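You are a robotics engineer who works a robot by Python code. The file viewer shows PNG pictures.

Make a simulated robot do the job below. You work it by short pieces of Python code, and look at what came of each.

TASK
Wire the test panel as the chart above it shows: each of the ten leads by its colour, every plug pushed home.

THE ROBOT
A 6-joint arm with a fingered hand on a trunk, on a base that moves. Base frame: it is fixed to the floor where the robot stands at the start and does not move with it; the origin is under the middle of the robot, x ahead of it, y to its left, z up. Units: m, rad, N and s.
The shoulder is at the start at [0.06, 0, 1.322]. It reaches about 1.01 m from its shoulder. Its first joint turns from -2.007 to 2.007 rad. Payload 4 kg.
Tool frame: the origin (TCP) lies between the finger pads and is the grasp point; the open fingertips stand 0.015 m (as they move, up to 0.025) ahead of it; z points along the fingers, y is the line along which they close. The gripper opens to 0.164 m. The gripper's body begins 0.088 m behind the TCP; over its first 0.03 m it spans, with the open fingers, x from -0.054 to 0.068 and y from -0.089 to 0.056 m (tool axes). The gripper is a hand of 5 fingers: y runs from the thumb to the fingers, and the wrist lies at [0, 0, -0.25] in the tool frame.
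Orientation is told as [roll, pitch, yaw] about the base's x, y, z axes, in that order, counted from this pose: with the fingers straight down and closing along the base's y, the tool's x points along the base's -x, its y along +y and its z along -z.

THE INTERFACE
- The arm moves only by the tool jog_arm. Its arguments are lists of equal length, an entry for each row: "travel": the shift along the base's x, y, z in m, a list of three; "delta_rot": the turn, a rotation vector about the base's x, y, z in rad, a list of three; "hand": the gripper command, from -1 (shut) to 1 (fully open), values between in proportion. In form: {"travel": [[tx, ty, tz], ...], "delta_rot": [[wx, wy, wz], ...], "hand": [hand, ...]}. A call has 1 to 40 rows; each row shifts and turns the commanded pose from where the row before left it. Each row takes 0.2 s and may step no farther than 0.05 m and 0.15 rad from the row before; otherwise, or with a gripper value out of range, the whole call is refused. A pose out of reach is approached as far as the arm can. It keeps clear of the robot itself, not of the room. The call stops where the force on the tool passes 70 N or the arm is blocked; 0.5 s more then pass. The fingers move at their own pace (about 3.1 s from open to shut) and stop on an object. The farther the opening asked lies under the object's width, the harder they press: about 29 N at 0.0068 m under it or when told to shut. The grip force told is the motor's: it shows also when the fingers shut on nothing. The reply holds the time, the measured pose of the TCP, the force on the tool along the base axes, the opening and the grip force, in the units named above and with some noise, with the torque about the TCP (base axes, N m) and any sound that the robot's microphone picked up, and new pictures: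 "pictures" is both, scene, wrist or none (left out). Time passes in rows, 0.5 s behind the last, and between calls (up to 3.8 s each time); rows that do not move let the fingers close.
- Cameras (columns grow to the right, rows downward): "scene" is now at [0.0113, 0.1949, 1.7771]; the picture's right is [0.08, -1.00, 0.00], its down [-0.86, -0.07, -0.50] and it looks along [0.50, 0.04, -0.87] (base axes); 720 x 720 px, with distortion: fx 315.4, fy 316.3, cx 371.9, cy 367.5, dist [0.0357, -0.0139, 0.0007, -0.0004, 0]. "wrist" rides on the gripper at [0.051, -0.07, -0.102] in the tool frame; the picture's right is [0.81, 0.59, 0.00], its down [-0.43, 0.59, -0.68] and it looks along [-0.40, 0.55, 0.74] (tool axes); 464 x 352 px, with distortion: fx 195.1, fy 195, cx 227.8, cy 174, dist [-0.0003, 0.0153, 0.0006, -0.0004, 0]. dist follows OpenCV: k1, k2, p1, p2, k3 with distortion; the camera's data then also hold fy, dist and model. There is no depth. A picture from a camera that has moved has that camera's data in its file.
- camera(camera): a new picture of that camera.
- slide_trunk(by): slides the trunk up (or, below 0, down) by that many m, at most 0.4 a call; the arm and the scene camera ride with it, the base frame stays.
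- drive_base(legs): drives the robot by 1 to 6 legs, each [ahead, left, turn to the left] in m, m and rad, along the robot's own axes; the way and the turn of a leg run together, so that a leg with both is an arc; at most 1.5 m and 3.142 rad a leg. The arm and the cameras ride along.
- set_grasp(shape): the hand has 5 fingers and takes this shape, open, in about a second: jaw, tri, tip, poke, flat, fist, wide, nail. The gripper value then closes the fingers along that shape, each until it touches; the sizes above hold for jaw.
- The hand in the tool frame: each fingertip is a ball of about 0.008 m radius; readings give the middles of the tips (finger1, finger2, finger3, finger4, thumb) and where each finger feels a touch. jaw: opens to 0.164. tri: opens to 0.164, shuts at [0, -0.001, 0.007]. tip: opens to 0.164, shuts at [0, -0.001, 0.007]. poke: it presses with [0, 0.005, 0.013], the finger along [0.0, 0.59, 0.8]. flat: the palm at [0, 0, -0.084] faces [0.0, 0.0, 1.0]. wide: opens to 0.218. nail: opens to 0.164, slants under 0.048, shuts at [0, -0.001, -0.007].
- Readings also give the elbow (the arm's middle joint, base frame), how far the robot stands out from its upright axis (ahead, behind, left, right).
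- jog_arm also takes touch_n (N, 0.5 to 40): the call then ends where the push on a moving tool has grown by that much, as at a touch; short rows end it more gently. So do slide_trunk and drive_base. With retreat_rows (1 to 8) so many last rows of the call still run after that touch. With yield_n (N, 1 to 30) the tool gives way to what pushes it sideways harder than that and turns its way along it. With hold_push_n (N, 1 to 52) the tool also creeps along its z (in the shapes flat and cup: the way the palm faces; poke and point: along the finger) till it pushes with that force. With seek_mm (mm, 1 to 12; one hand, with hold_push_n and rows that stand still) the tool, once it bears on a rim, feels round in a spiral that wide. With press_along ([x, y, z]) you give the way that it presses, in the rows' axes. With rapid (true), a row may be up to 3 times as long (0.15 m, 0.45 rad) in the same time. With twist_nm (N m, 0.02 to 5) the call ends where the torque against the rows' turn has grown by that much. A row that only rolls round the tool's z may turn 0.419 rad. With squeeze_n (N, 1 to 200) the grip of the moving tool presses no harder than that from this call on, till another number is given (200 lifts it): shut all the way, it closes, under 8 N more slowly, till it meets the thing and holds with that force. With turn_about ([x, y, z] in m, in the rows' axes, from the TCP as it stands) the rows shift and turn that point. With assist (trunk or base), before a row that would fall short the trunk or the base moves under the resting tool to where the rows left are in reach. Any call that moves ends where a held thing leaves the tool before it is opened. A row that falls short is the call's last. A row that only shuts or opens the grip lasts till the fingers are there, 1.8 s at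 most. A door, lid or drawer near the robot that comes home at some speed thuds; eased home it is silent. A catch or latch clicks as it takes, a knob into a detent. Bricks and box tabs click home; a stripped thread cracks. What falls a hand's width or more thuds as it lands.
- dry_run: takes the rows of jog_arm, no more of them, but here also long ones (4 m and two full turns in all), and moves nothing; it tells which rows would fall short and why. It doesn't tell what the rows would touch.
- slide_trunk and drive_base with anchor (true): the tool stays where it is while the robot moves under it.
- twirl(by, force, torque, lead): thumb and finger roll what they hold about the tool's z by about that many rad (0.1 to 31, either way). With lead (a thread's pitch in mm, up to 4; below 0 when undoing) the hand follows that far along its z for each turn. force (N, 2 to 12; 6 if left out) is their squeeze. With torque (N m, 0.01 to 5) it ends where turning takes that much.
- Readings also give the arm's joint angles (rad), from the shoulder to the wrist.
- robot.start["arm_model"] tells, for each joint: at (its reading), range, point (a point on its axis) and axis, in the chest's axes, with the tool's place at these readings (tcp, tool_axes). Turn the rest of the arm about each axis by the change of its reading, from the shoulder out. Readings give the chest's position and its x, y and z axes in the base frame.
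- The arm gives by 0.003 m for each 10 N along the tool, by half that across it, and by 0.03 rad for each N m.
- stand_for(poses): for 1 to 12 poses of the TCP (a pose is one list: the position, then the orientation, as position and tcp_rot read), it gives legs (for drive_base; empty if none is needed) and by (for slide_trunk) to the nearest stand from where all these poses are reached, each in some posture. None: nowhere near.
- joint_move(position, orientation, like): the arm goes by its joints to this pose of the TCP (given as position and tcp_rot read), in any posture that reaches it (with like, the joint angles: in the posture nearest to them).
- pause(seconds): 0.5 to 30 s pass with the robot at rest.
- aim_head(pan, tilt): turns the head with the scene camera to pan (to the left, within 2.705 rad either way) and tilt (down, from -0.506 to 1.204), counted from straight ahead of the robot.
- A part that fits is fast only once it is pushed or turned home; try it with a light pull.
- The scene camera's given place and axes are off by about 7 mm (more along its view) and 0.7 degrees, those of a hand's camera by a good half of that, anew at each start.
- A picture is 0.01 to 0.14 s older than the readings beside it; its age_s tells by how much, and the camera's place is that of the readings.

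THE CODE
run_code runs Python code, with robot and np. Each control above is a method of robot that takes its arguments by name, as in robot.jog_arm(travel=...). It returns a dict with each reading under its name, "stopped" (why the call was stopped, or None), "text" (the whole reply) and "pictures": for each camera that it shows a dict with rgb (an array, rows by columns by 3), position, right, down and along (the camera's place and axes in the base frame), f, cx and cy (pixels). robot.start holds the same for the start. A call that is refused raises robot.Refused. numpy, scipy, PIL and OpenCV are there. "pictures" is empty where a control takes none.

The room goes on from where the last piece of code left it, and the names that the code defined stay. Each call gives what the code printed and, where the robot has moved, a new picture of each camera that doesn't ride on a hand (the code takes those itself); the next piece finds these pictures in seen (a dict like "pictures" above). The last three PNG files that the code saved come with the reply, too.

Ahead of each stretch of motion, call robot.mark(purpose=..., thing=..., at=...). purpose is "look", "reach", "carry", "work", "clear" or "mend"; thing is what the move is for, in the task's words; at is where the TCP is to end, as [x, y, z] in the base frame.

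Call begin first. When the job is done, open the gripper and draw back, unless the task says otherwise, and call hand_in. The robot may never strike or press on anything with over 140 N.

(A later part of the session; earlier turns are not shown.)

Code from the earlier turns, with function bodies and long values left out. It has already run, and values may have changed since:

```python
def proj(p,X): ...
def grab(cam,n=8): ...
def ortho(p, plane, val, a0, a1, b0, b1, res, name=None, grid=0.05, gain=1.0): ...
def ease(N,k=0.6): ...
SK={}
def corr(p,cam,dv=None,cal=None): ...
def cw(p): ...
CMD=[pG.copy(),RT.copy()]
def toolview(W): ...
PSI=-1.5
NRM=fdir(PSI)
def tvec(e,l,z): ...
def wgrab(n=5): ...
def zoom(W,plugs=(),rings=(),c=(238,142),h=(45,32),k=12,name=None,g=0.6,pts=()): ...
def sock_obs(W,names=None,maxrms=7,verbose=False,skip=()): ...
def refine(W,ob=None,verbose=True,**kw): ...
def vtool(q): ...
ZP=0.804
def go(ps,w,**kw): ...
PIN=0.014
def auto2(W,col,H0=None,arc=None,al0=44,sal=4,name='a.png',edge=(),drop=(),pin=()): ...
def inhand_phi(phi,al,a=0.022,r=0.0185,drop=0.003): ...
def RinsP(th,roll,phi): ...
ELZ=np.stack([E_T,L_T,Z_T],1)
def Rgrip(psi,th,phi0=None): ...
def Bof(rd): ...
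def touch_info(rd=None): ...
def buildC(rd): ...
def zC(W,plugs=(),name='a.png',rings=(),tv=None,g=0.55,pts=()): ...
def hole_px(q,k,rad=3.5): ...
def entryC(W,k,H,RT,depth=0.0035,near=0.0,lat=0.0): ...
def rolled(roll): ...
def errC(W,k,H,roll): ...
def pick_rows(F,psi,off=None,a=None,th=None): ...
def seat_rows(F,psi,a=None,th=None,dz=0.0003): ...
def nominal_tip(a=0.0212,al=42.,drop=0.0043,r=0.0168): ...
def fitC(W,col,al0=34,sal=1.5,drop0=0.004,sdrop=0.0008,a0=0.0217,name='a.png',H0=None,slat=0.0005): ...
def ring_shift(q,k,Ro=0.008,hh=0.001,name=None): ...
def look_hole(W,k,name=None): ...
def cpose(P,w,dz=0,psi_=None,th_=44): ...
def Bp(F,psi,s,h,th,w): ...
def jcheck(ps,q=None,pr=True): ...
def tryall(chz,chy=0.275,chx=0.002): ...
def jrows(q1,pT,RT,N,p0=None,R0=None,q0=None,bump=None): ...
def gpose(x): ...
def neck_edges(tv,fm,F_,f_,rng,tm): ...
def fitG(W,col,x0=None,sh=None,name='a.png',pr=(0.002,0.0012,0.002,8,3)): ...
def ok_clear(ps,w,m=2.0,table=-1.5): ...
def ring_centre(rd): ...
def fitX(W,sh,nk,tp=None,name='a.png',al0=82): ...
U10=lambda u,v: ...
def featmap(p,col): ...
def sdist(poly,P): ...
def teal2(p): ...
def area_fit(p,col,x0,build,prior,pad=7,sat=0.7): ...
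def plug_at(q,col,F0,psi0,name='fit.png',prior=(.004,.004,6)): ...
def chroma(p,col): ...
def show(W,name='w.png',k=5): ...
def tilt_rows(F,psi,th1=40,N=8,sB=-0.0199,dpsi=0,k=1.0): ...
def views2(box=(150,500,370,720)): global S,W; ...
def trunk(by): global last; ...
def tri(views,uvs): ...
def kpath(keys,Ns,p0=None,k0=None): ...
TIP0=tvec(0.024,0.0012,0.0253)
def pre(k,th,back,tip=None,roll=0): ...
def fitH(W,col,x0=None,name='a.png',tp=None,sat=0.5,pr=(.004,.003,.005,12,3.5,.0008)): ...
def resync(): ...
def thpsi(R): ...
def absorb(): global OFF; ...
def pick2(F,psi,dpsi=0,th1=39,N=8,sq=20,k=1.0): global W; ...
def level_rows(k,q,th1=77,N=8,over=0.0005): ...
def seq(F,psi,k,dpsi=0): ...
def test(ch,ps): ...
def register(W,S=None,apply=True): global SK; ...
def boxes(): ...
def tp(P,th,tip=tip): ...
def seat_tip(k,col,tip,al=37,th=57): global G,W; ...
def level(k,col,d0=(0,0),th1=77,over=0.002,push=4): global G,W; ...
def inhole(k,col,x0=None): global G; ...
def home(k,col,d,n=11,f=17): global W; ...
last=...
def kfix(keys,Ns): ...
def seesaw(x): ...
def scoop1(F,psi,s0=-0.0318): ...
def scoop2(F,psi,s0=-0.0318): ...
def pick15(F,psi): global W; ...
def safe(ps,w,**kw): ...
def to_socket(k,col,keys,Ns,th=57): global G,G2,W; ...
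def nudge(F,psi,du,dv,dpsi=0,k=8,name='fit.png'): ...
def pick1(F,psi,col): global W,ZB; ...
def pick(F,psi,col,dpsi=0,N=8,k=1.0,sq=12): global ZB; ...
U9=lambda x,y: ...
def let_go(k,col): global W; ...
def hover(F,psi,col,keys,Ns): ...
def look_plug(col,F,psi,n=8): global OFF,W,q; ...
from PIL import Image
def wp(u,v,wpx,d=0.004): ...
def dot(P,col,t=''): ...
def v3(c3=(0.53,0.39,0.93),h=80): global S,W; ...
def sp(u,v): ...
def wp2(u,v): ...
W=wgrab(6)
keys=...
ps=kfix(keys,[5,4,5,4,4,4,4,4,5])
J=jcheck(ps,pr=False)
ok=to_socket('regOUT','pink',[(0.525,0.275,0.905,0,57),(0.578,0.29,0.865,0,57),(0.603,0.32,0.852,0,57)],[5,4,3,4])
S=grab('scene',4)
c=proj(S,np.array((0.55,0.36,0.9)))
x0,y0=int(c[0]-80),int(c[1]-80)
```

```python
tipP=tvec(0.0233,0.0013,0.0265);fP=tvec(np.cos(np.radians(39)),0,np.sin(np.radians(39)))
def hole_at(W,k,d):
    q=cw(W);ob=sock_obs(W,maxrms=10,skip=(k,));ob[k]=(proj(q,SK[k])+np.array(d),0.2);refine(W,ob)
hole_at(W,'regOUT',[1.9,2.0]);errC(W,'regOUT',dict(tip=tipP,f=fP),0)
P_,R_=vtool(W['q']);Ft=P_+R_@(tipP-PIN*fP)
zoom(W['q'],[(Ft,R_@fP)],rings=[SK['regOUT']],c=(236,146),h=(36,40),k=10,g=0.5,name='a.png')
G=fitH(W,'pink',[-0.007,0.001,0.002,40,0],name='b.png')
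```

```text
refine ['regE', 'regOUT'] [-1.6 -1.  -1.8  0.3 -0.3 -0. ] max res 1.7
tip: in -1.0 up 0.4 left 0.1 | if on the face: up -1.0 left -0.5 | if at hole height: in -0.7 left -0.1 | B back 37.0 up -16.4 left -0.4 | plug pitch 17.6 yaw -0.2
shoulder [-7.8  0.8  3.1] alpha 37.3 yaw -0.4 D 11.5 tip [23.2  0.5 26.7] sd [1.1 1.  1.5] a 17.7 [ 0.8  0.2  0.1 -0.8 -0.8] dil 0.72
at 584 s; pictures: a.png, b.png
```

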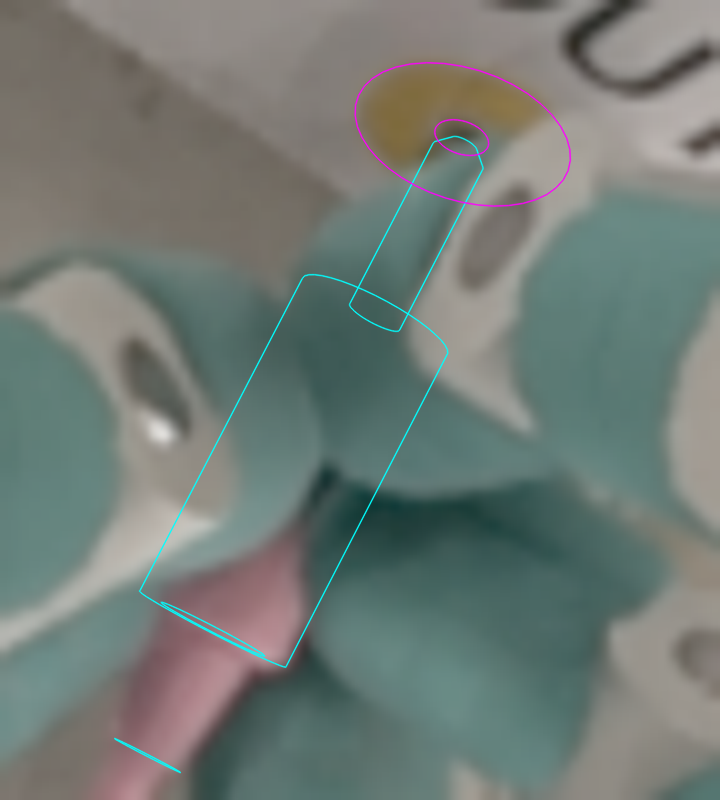

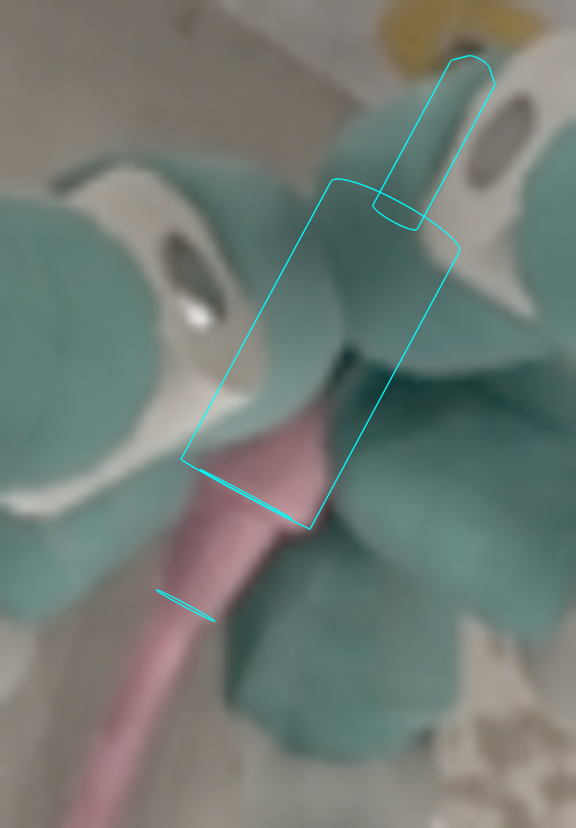

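```python
def press_in(k,col,d0,tip,al,push=3,n=4):
    global W
    p0,R0=CMD[0].copy(),CMD[1].copy();x0=np.array(last['position'])
    robot.mark(purpose='work',thing=col+' plug',at=(p0+0.003*NRM).tolist())
    r=go([(p0+np.array([0,d0[0],d0[1]]),R0)]*n,0.0,hold_push_n=push,press_along=NRM.tolist(),squeeze_n=12);print(r['position'],((np.array(r['position'])-x0)*1e3).round(1),r['contact_force'],r.get('mean force'),r['stopped']);touch_info();resync()
    W=wgrab(6);look_hole(W,k);f_=tvec(np.cos(np.radians(al)),0,np.sin(np.radians(al)));errC(W,k,dict(tip=tip,f=f_),0)
    P_,R_=vtool(W['q']);zoom(W['q'],[(P_+R_@(tip-PIN*f_),R_@f_)],rings=[SK[k]],c=(236,146),h=(36,40),k=10,g=0.5,name='a.png')
press_in('regOUT','pink',(0.0004,0.0012),tipP,39)
```

```text
cmd-meas mm [0. 0. 0.] rot mrad [-5. -1. -0.]
[0.6248, 0.3387, 0.856] [ 0.6 -0.4  2.2] [-1.5, -0.3, 0.4] [-0.88, -0.38, 0.04] None
T [-10. -11.   6.] [-10.1  11.1   5.5] r [15.1  9.5 14.9 15.  10. ] g 8.9 | o1 [-3.7  0.9  8.7] | o2 [-1.5  3.3  3.6] | o3 [ 1.7  5.1 -2.1] | o4 [ 0.6 -4.2 -0.4] | o5 [-1.8 -3.5  2.9]
ring [1.6 1.3] [0.32 0.18] 24 hole [ 4.5 -0.7] 9
refine ['regE', 'regOUT'] [-0.8 -0.6  0.4  0.2 -0.2 -0.1] max res 1.0
tip: in 1.4 up 1.9 left 0.6 | if on the face: up 3.8 left 1.4 | if at hole height: in 2.8 left -0.3 | B back 34.3 up -14.1 left -0.6 | plug pitch 17.6 yaw -0.2
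at 585 s; pictures: scene, a.png
```

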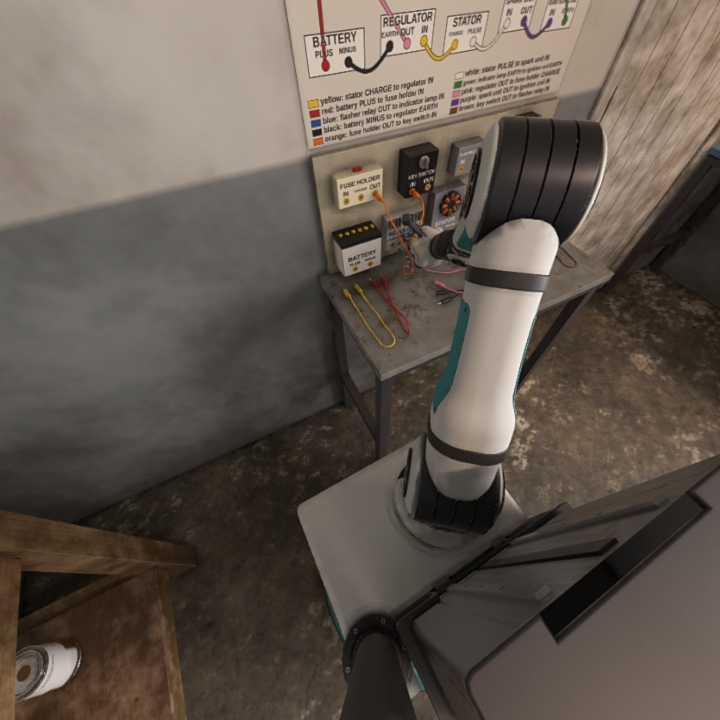

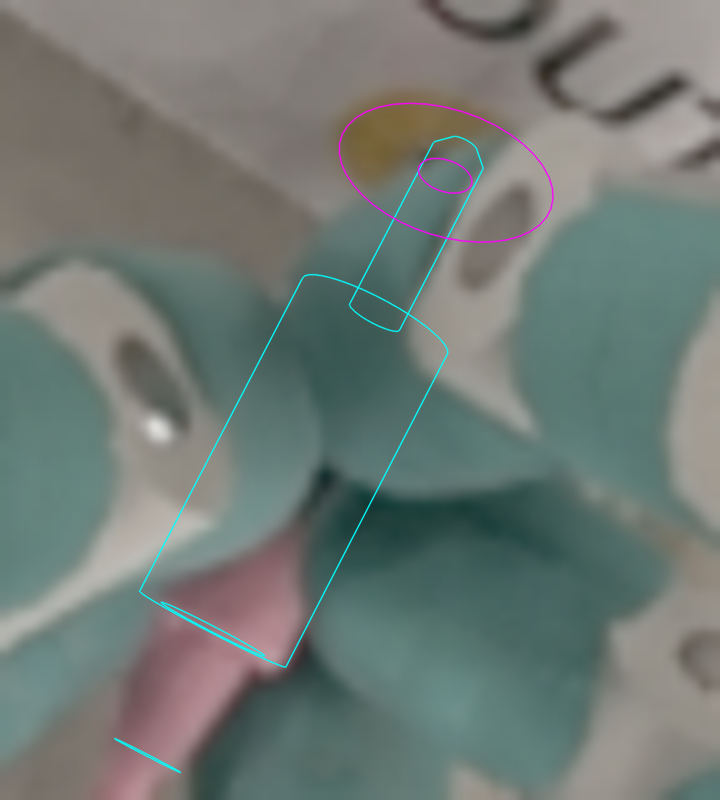

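```python
press_in('regOUT','pink',(0.0,-0.001),tipP,39,push=4.5,n=4)
```

```text
cmd-meas mm [0. 0. 0.] rot mrad [-2.  8.  2.]
[0.6266, 0.3374, 0.8559] [ 1.8 -1.3 -0.1] [-6.4, -0.4, 2.6] [-3.3, -0.91, 1.69] None
T [-10. -11.   6.] [-10.1  11.1   5.5] r [13.5  8.5 14.9 15.   9.9] g 12.2 | o1 [-1.7  0.   7.2] | o2 [0.1 2.9 5.2] | o3 [ 2.1  4.2 -1.2] | o4 [ 2.  -5.3  0.3] | o5 [-1.9 -3.4  2.9]
ring [1.6 1.2] [0.29 0.18] 26 hole [3.7 0.4] 9
refine ['regE', 'regOUT'] [-0.8 -0.6  0.4  0.2 -0.2 -0.1] max res 1.0
tip: in 2.0 up 1.5 left 0.2 | if on the face: up 4.2 left 1.4 | if at hole height: in 3.1 left -0.5 | B back 33.6 up -14.5 left -1.0 | plug pitch 17.7 yaw -0.2
at 586 s; pictures: scene, a.png
```

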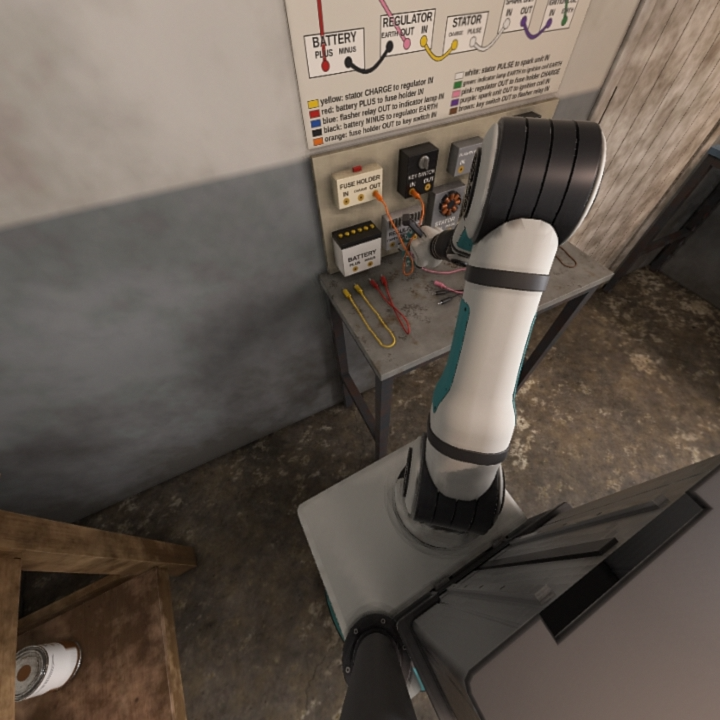

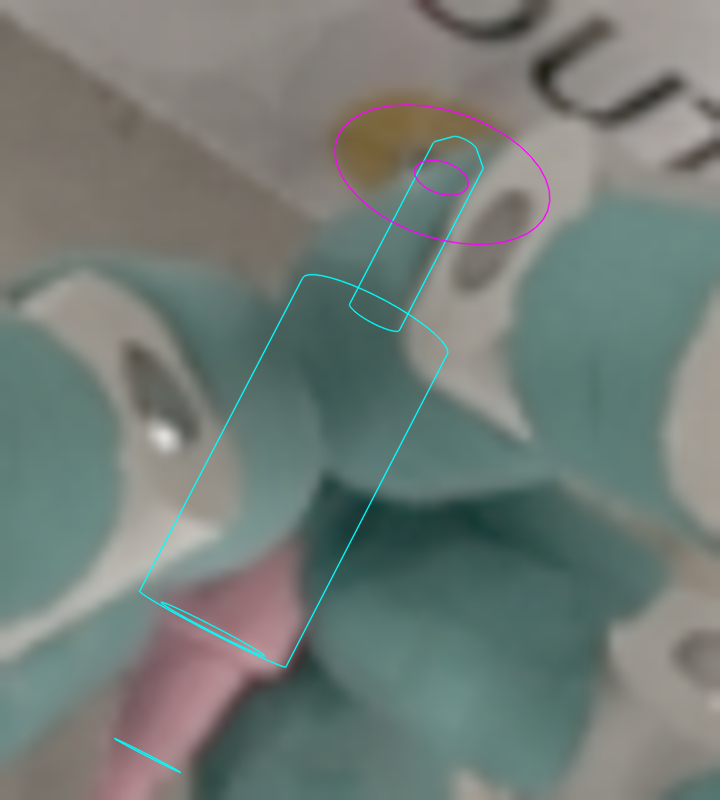

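```python
fl=level('regOUT','pink',over=0.002,th1=77);print(fl)
```

```text
shift [0.  0.4 3.7]
   cmd-meas mm [0. 0. 0.] rot mrad [-3. -0.  5.]
[0.6247, 0.3399, 0.8579] [-4.9, 0.2, -2.3] None 0.015
T [ -8.5 -10.5   5. ] [-9.3 10.6  5.3] r [10.6  7.5 13.5 14.1  9.2] g 12.2 | o2 [-1.   2.7  2.7] | o3 [0.8 4.1 0.8] | o4 [ 2.5 -4.  -0.6]
ring [ 3.5 -0.2] [0.24 0.17] 29 hole [ 2.6 -2.3] 16
refine ['regE', 'regOUT'] [-2.5  0.2  0.5 -0.1 -0.4 -0.2] max res 1.0
shoulder [-8.6  0.6  0.9] alpha 52.7 yaw 4.9 D 11.5 tip [14.9  4.  31.8] sd [3.2 1.8 2.8] a 17.5 [ 1.3  0.2  0.2 -1.6 -0.8] dil 0.77
tip: in 0.8 up 4.6 left 3.5 | if on the face: up 5.2 left 3.8 | if at hole height: in 7.3 left 0.9 | B back 30.7 up -11.8 left -0.2 | plug pitch 23.6 yaw 4.7
True
at 589 s; pictures: scene, a.png
```

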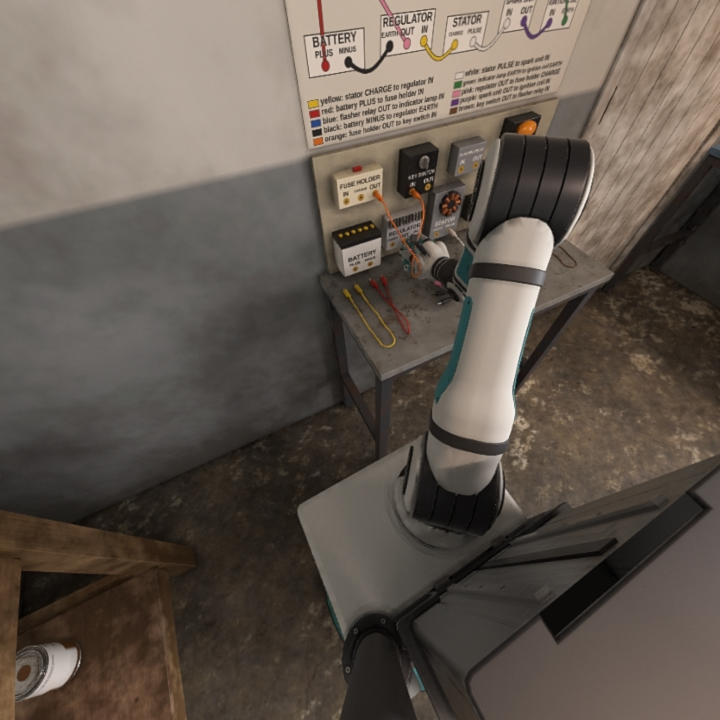

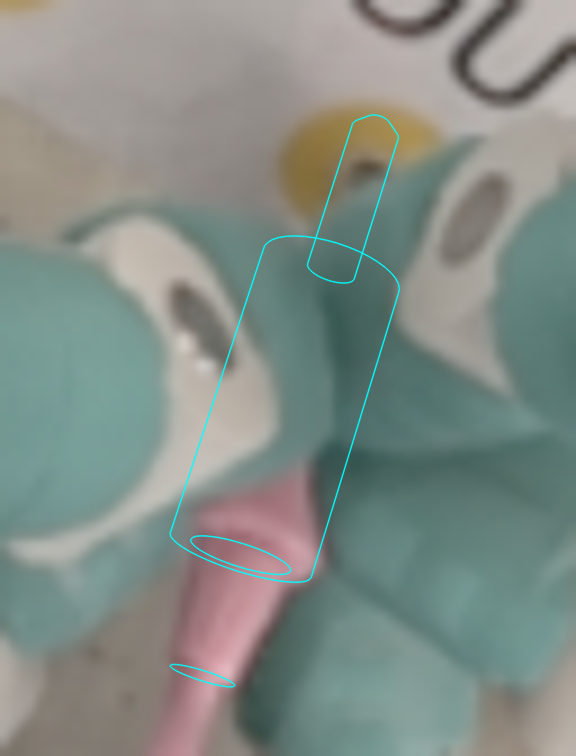

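```python
W=wgrab(10);look_hole(W,'regOUT')
d=inhole('regOUT','pink',[-0.006,0.001,0.001,60,0]);print(d);errC(W,'regOUT',G,0)
zoom(toolview(W),[],c=(226,152),h=(32,42),k=11,g=0.5,name='b.png')
print(last['fingertips'],last['touch'])
```

```text
ring [ 3.5 -0.2] [0.24 0.17] 29 hole [ 2.6 -2.2] 16
refine ['regE', 'regOUT'] [-2.5  0.3  0.5 -0.1 -0.4 -0.2] max res 1.0
shoulder [-7.6  1.   0.5] alpha 63.1 yaw -1.5 D 11.6 tip [10.   0.  35.3] sd [0.5 0.4 0.7] a 18.5 [ 2.8 -0.2  0.2 -1.6 -0.3] dil 0.63
shoulder back 35.0 up -9.6 left 0.8
[-0.     -0.0008  0.0096]
tip: in 2.9 up -0.6 left -0.3 | if on the face: up 1.6 left 1.0 | if at hole height: in 2.1 left 0.1 | B back 30.8 up -11.8 left -0.2 | plug pitch 13.9 yaw -1.6
[[0.01, -0.0036, 0.0058], [0.0043, 0.0061, 0.0018], [-0.0048, 0.0126, 0.005], [-0.0121, -0.0072, 0.0053], [-0.0002, -0.0092, 0.0028]] [None, [0.0025, 0.0038, 0.0045], [-0.0053, 0.0084, 0.0058], [-0.0085, -0.0042, 0.0047], None]
at 589 s; pictures: a.png, b.png
```

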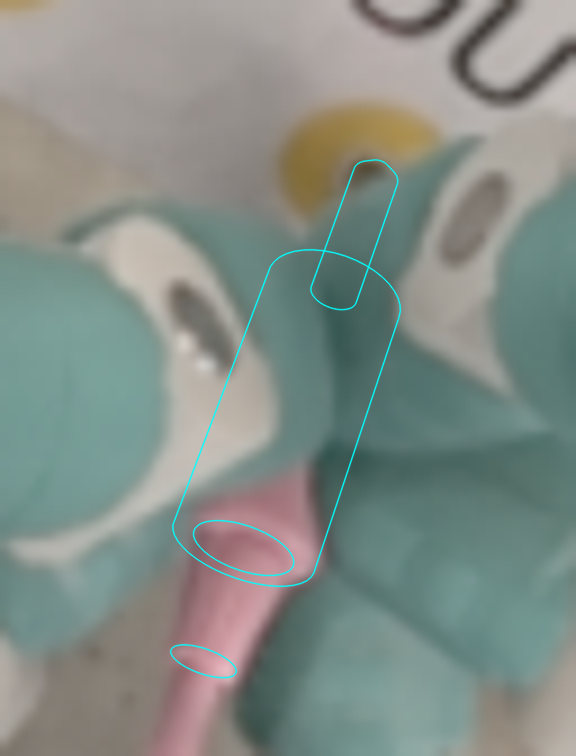

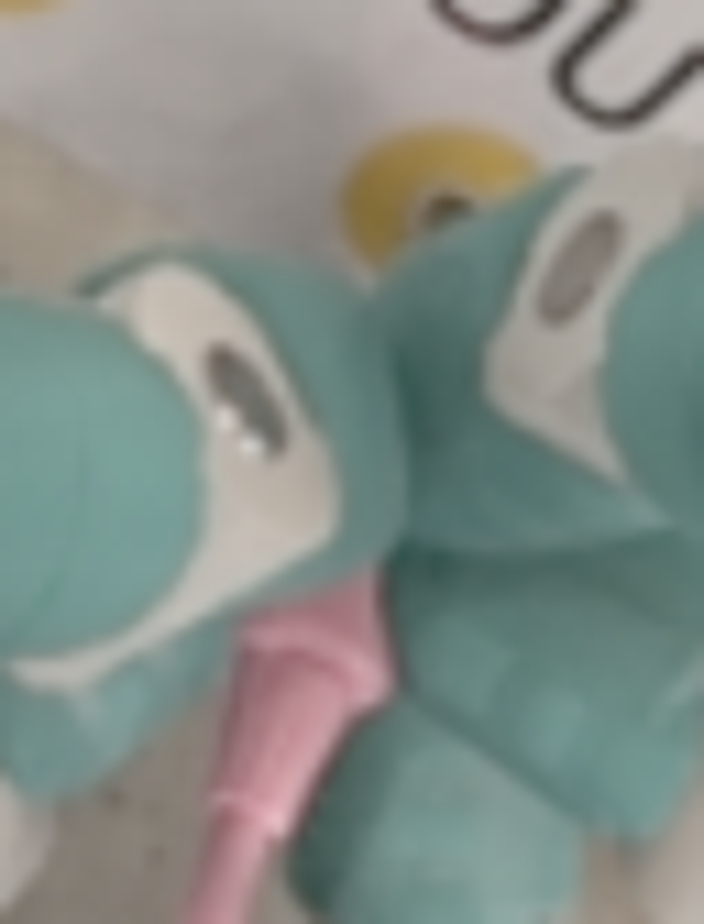

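```python
def align(k,col,d,push=3,n=5,x0=None):
    global W
    p0,R0=CMD[0].copy(),CMD[1].copy();ps=[(p0+d*t,R0) for t in list(ease(n-1))+[1]]
    robot.mark(purpose='work',thing=col+' plug',at=ps[-1][0].tolist())
    r=go(ps,0.0,hold_push_n=push,press_along=NRM.tolist(),squeeze_n=12);print(r['position'],r['contact_force'],r['stopped'],r['width']);touch_info();resync()
    W=wgrab(6);look_hole(W,k);dd=inhole(k,col,x0);errC(W,k,G,0);print(dd);return dd
d=align('regOUT','pink',d*0.9,x0=[-0.005,0.001,0.001,72,0])
```

```text
cmd-meas mm [0. 0. 0.] rot mrad [-4.  7.  0.]
[0.6257, 0.3402, 0.8653] [-2.9, 0.7, -2.0] None 0.0149
T [ -7.4 -11.8   4.9] [-9.3 10.6  5.3] r [10.6  7.5 13.9 14.1  9.2] g 11.7 | o2 [-0.8  3.   2.2] | o3 [ 0.2  6.2 -0.1] | o4 [ 1.9 -4.4 -0.2]
ring [2.3 0.5] [0.44 0.19] 14 hole [ 1.  -1.7] 6
refine ['regOUT'] [-1.4 -0.3 -0.   0.1 -0.4 -0.1] max res 0.8
shoulder [-12.8  -0.6  -6. ] alpha 61.8 yaw 6.1 D 12.2 tip [ 5.5  3.6 28.1] sd [0.5 0.4 0.7] a 10.1 [ 3.6  0.2  0.3 -2.7 -0.1] dil -0.41
shoulder back 43.7 up -2.8 left -0.5
tip: in -6.2 up 6.9 left 3.3 | if on the face: up 1.9 left 0.7 | if at hole height: in 2.3 left -0.3 | B back 31.8 up -1.0 left -0.6 | plug pitch 15.1 yaw 5.9
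[0.     0.0005 0.0028]
at 590 s; pictures: scene, a.png
```

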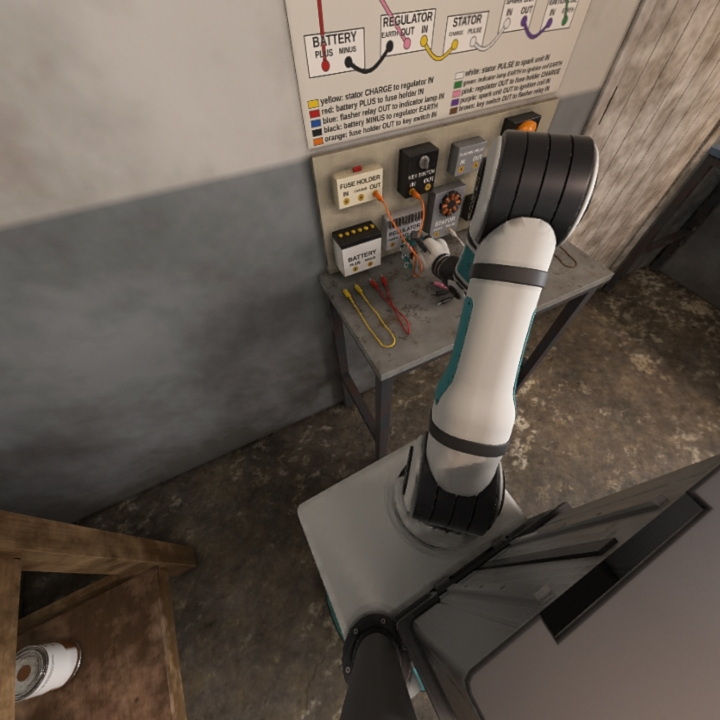

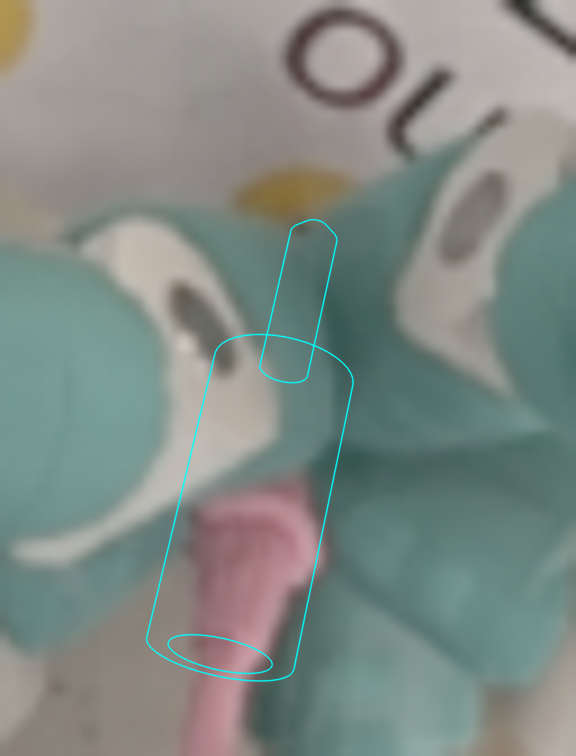

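```python
ok=home('regOUT','pink',np.array([0,0.0003,-0.0005]));print(ok)
W=wgrab(4);zoom(toolview(W),[],c=(226,152),h=(32,42),k=9,g=0.5,name='a.png')
```

```text
cmd-meas mm [0. 0. 0.] rot mrad [-1.  6.  3.]
[0.6369, 0.3384, 0.8661] [-15.9, 1.2, -0.1] None HEARD snap
T [ -7.3 -10.1   4.4] [-9.  11.4  4.6] r [11.   6.7 12.5 14.6  7.9] g 16.1 | o3 [1.7 3.6 0.5] | o4 [ 1.2 -4.4  0.2]
True
at 593 s; pictures: scene, a.png
```

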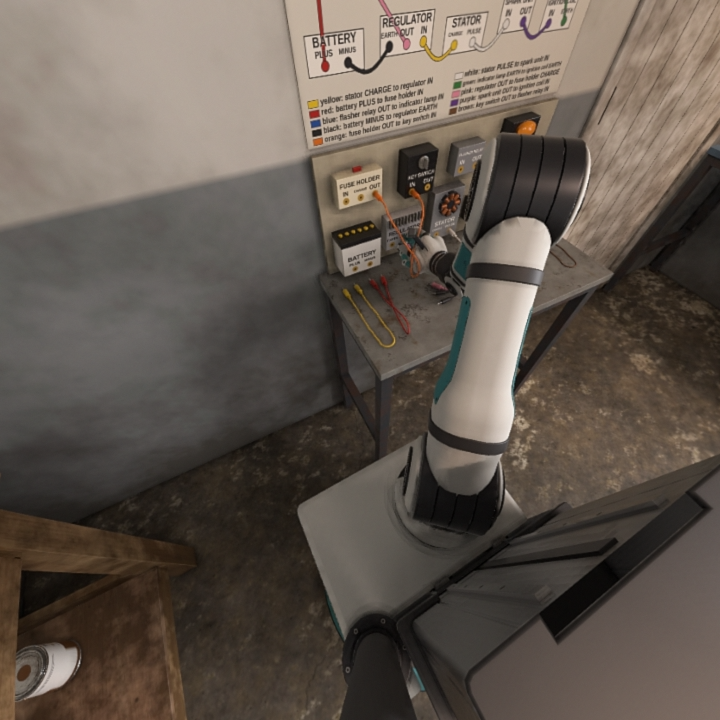

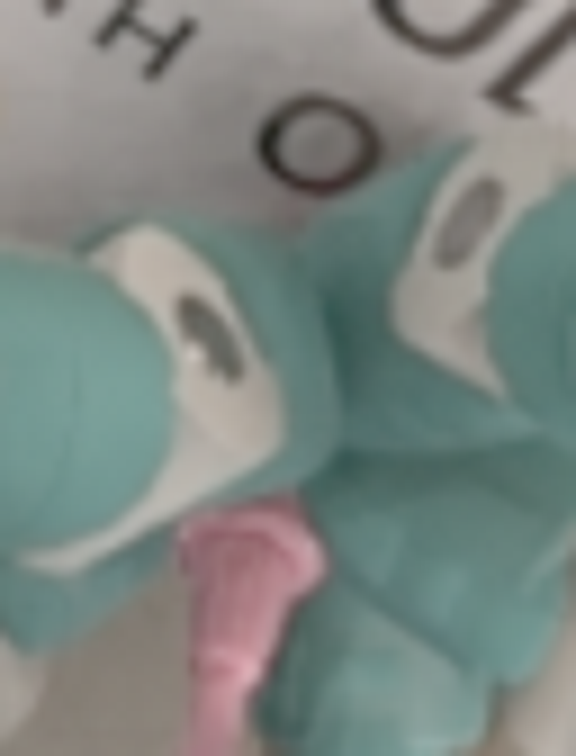

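```python
let_go('regOUT','pink');v3((0.53,0.34,0.88),h=70)
```

```text
cmd-meas mm [-1.   1.3 -1.8] rot mrad [-1. 17.  1.]
[0.6117, 0.3376, 0.8719] [0.3, -0.3, 0.0]
at 594 s; pictures: scene, b.png, s.png, w.png
```

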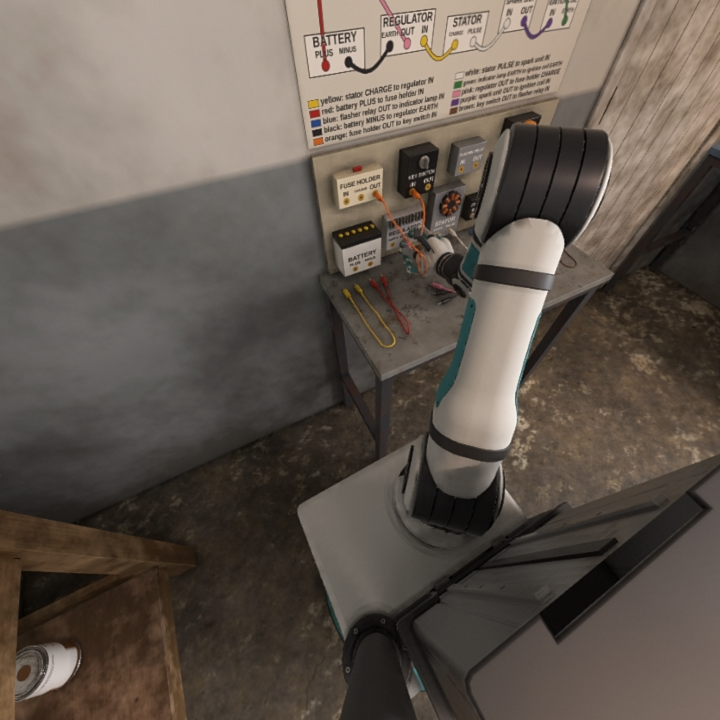

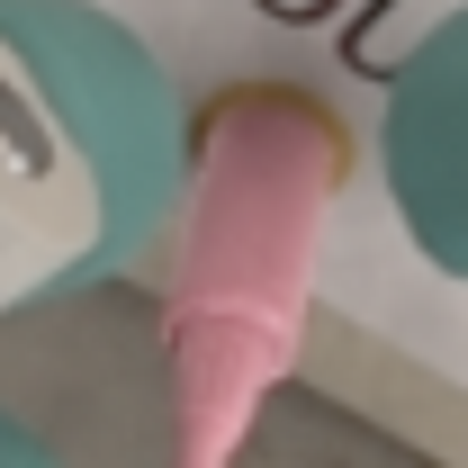

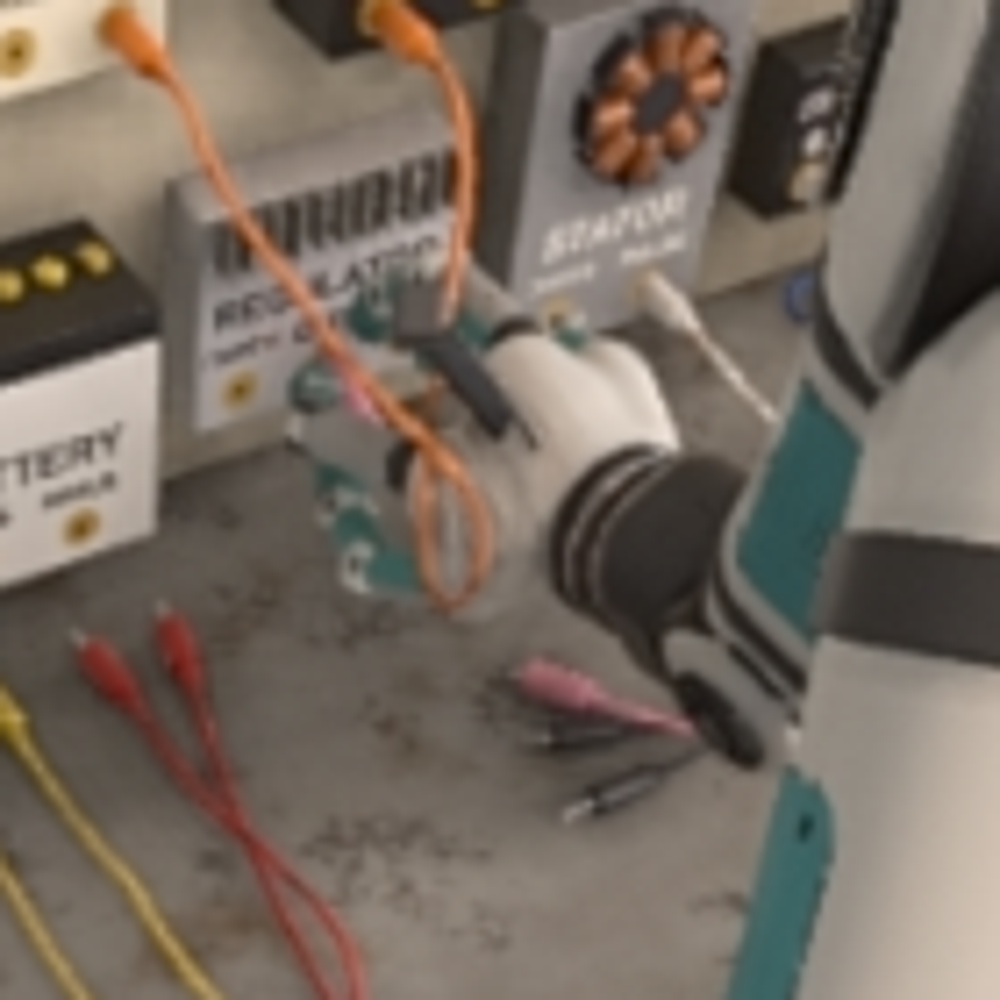

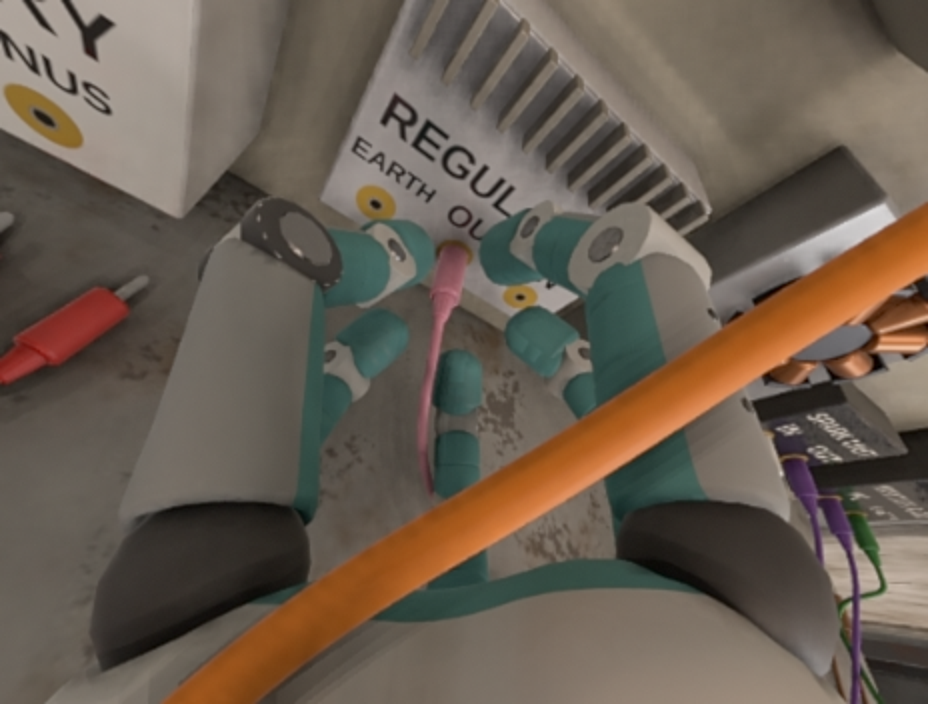

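```python
ps=kfix([(0.565,0.333,0.888,0,72),(0.515,0.305,0.91,5,58),(0.468,0.265,0.93,15,32)],[5,5,8])
if safe(ps,0.04):
    robot.mark(purpose='reach',thing='pink plug',at=ps[-1][0].tolist())
    r=go(ps,0.04);print(r['position'],r['contact_force'],r['stopped'],r.get('heard'));v3((0.49,0.31,0.84),h=60)
```

```text
clearance mm {} of 18
rows 18 max joint step 0.16 ik err 0.0000 q end [0.95 0.31 1.72 0.63 0.99 0.35] j5 min 0.82 j6 -0.77 0.35
   cmd-meas mm [-0.6 -1.8  0.3] rot mrad [-3.  8. -4.]
[0.4686, 0.2668, 0.9297] [0.2, -1.6, -0.4] None None
at 598 s; pictures: scene, s.png, w.png
```

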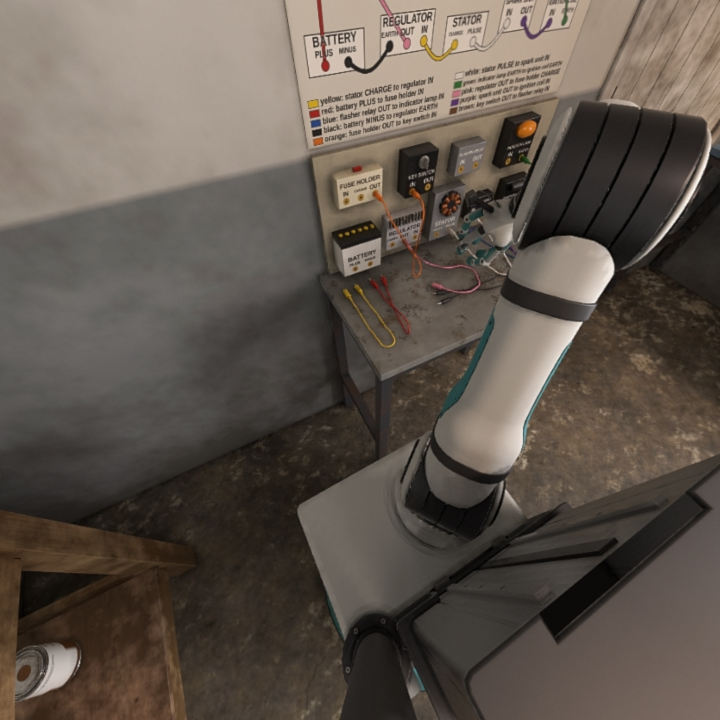

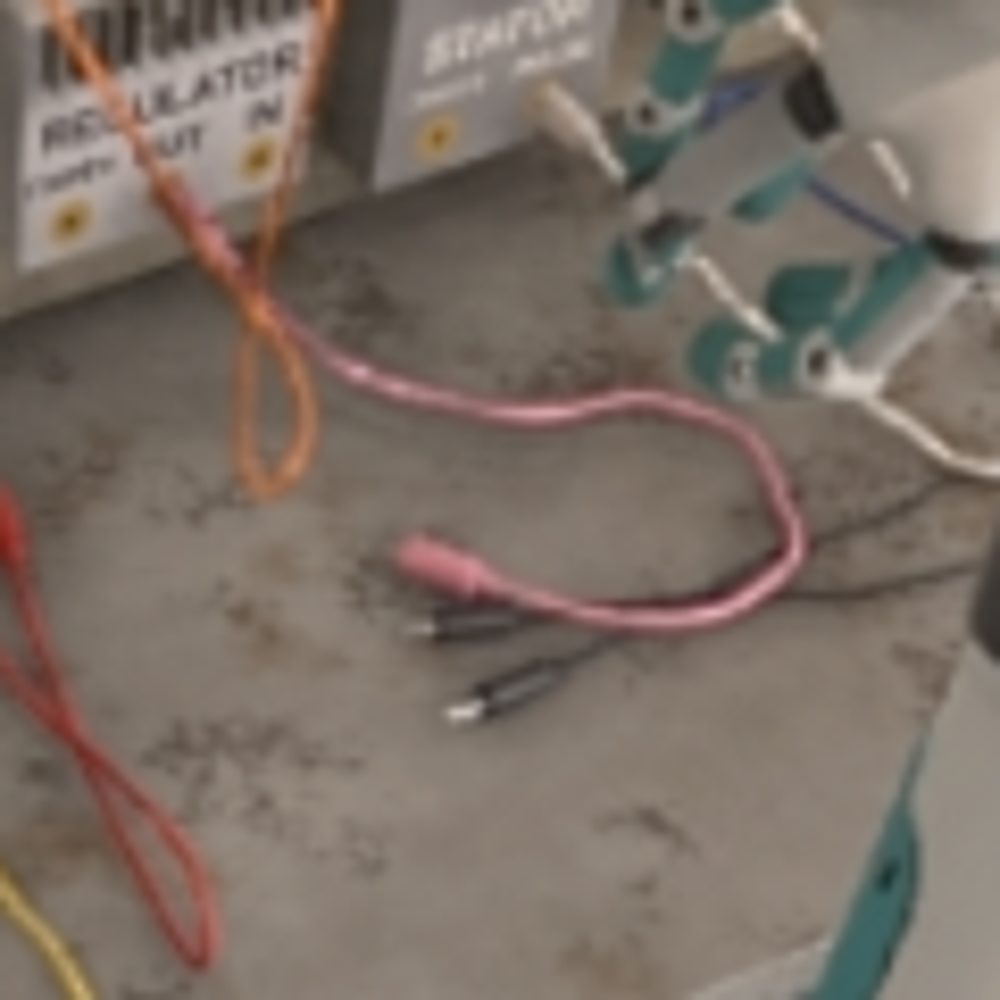

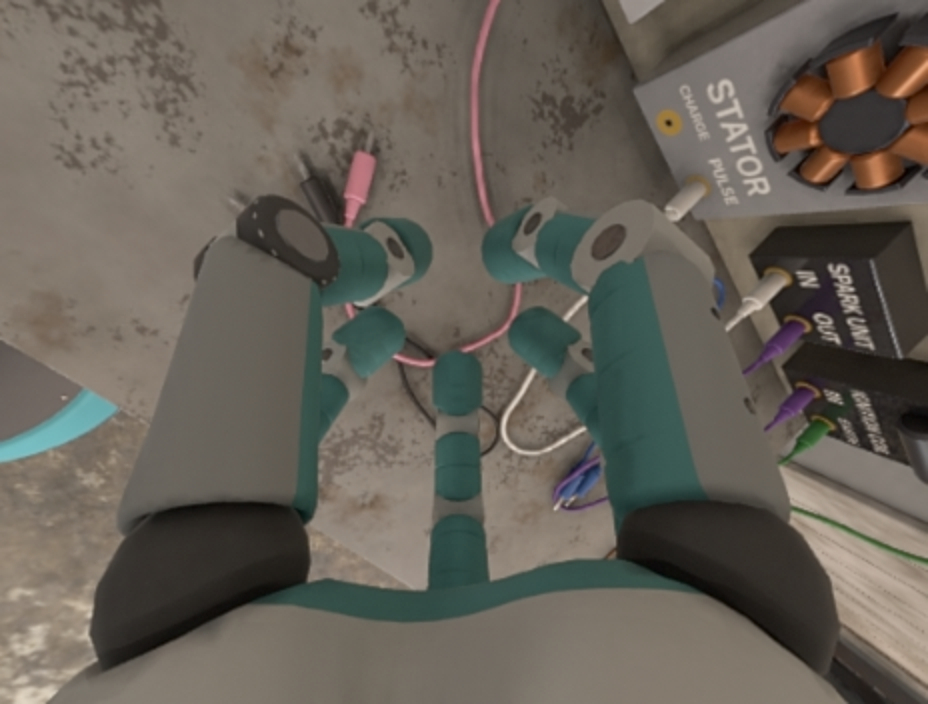

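```python
S=grab('scene',8);W=wgrab(8);qw=cw(W);Sc=corr(S,'scene')
a=ortho(qw,'z',ZP,0.24,0.40,0.40,0.56,0.0002,'a.png',gain=1.5)
b=ortho(Sc,'z',ZP,0.24,0.40,0.40,0.56,0.0002,'b.png',gain=1.5)
P=tri([Sc,qw],[np.array([proj(S,np.array((0.49,0.31,0.84))).astype(int)[0]-60+400/8.333,proj(S,np.array((0.49,0.31,0.84))).astype(int)[1]-60+548/8.333])-0.5,np.array([365/2,154/2])-0.5]);print(P)
F,psi=plug_at(qw,'pink',P[:2],40,prior=(.006,.006,10))
```

```text
[0.5119 0.3324 0.8088]
plug pink [0.5128 0.3317 0.804 ] 27.9 sd [0.0001 0.0001 0.3818] (0.07, np.float64(1.13))
at 598 s; pictures: a.png, b.png, fit.png
```

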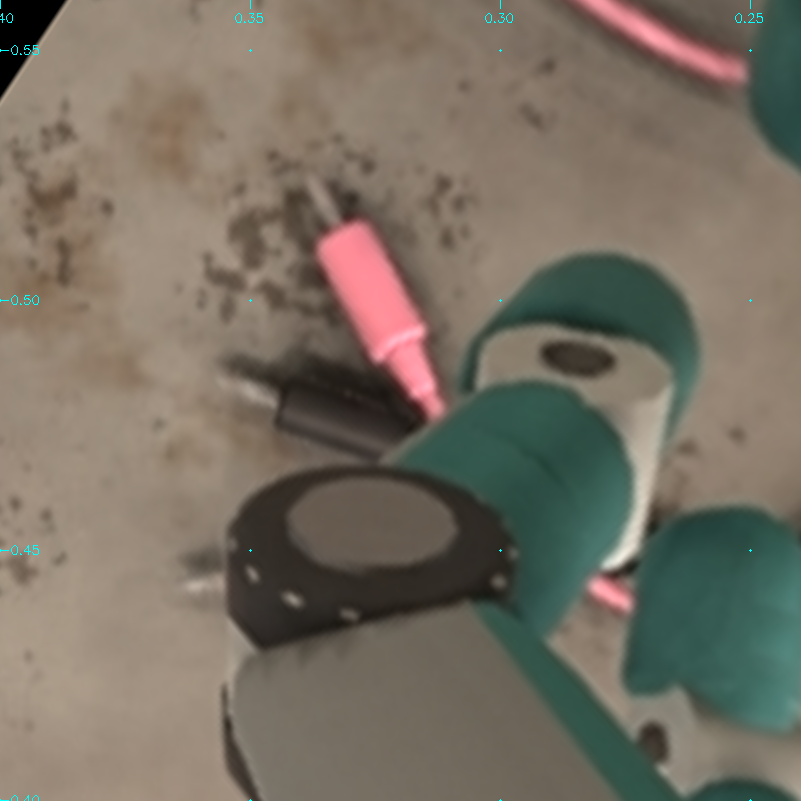

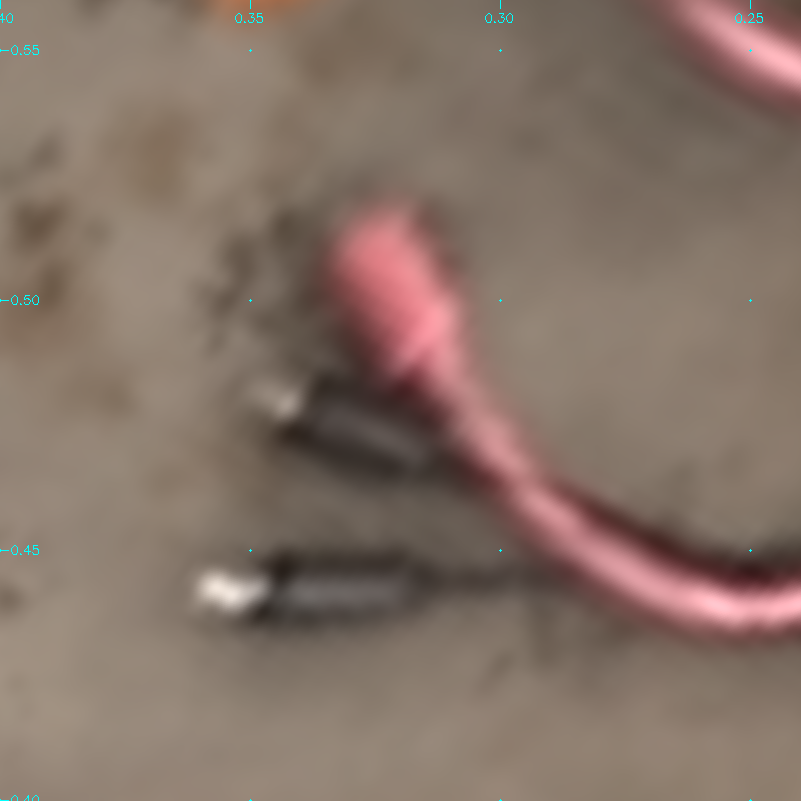

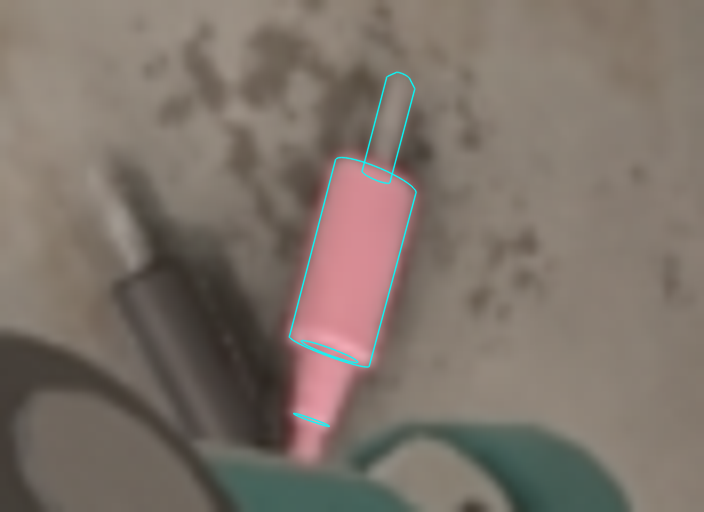

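```python
def hover(F,psi,col,keys,Ns,s=-0.032,w0=0.04):
    ph,Rh=Bp(F,psi,s,0.022,5,0.032);ps=kfix(keys+[(*ph,psi,5)],Ns)
    if not safe(ps,0.036): return None
    robot.mark(purpose='reach',thing=col+' plug',at=ph.tolist());n=len(ps)
    r=go(ps,[w0]*max(0,n-7)+[0.032]*min(n,7),squeeze_n=20);T=np.array(r['fingertips']);print(r['position'],r['stopped'],r['contact_force'],np.hypot(T[:,0],T[:,1]).mean().round(4),T[:,2].mean().round(4))
    return look_plug(col,F,psi)
F0,psi0=F.copy(),psi
F,psi=hover(F,psi,'pink',[(0.49,0.285,0.872,25,12)],[6,6],s=-0.014);v3((0.5,0.35,0.88),h=70)
```

```text
clearance mm {} of 12
rows 12 max joint step 0.09 ik err 0.0000 q end [0.63 0.49 1.6  0.09 1.01 0.73] j5 min 1.00 j6 0.36 0.73
   cmd-meas mm [-1.5 -0.6  1.1] rot mrad [-7. 14.  1.]
[0.5183, 0.3344, 0.8377] None [-0.2, -0.5, 0.2] 0.0237 0.0069
vis-cmd [ 2.2  0.5 -2.4] OFF [ 2.2  0.5 -2.4]
plug pink [0.511 0.33  0.804] 28.3 sd [0.0001 0.0001 0.4912] (0.2, np.float64(0.96))
at 601 s; pictures: scene, fit.png, s.png, w.png
```

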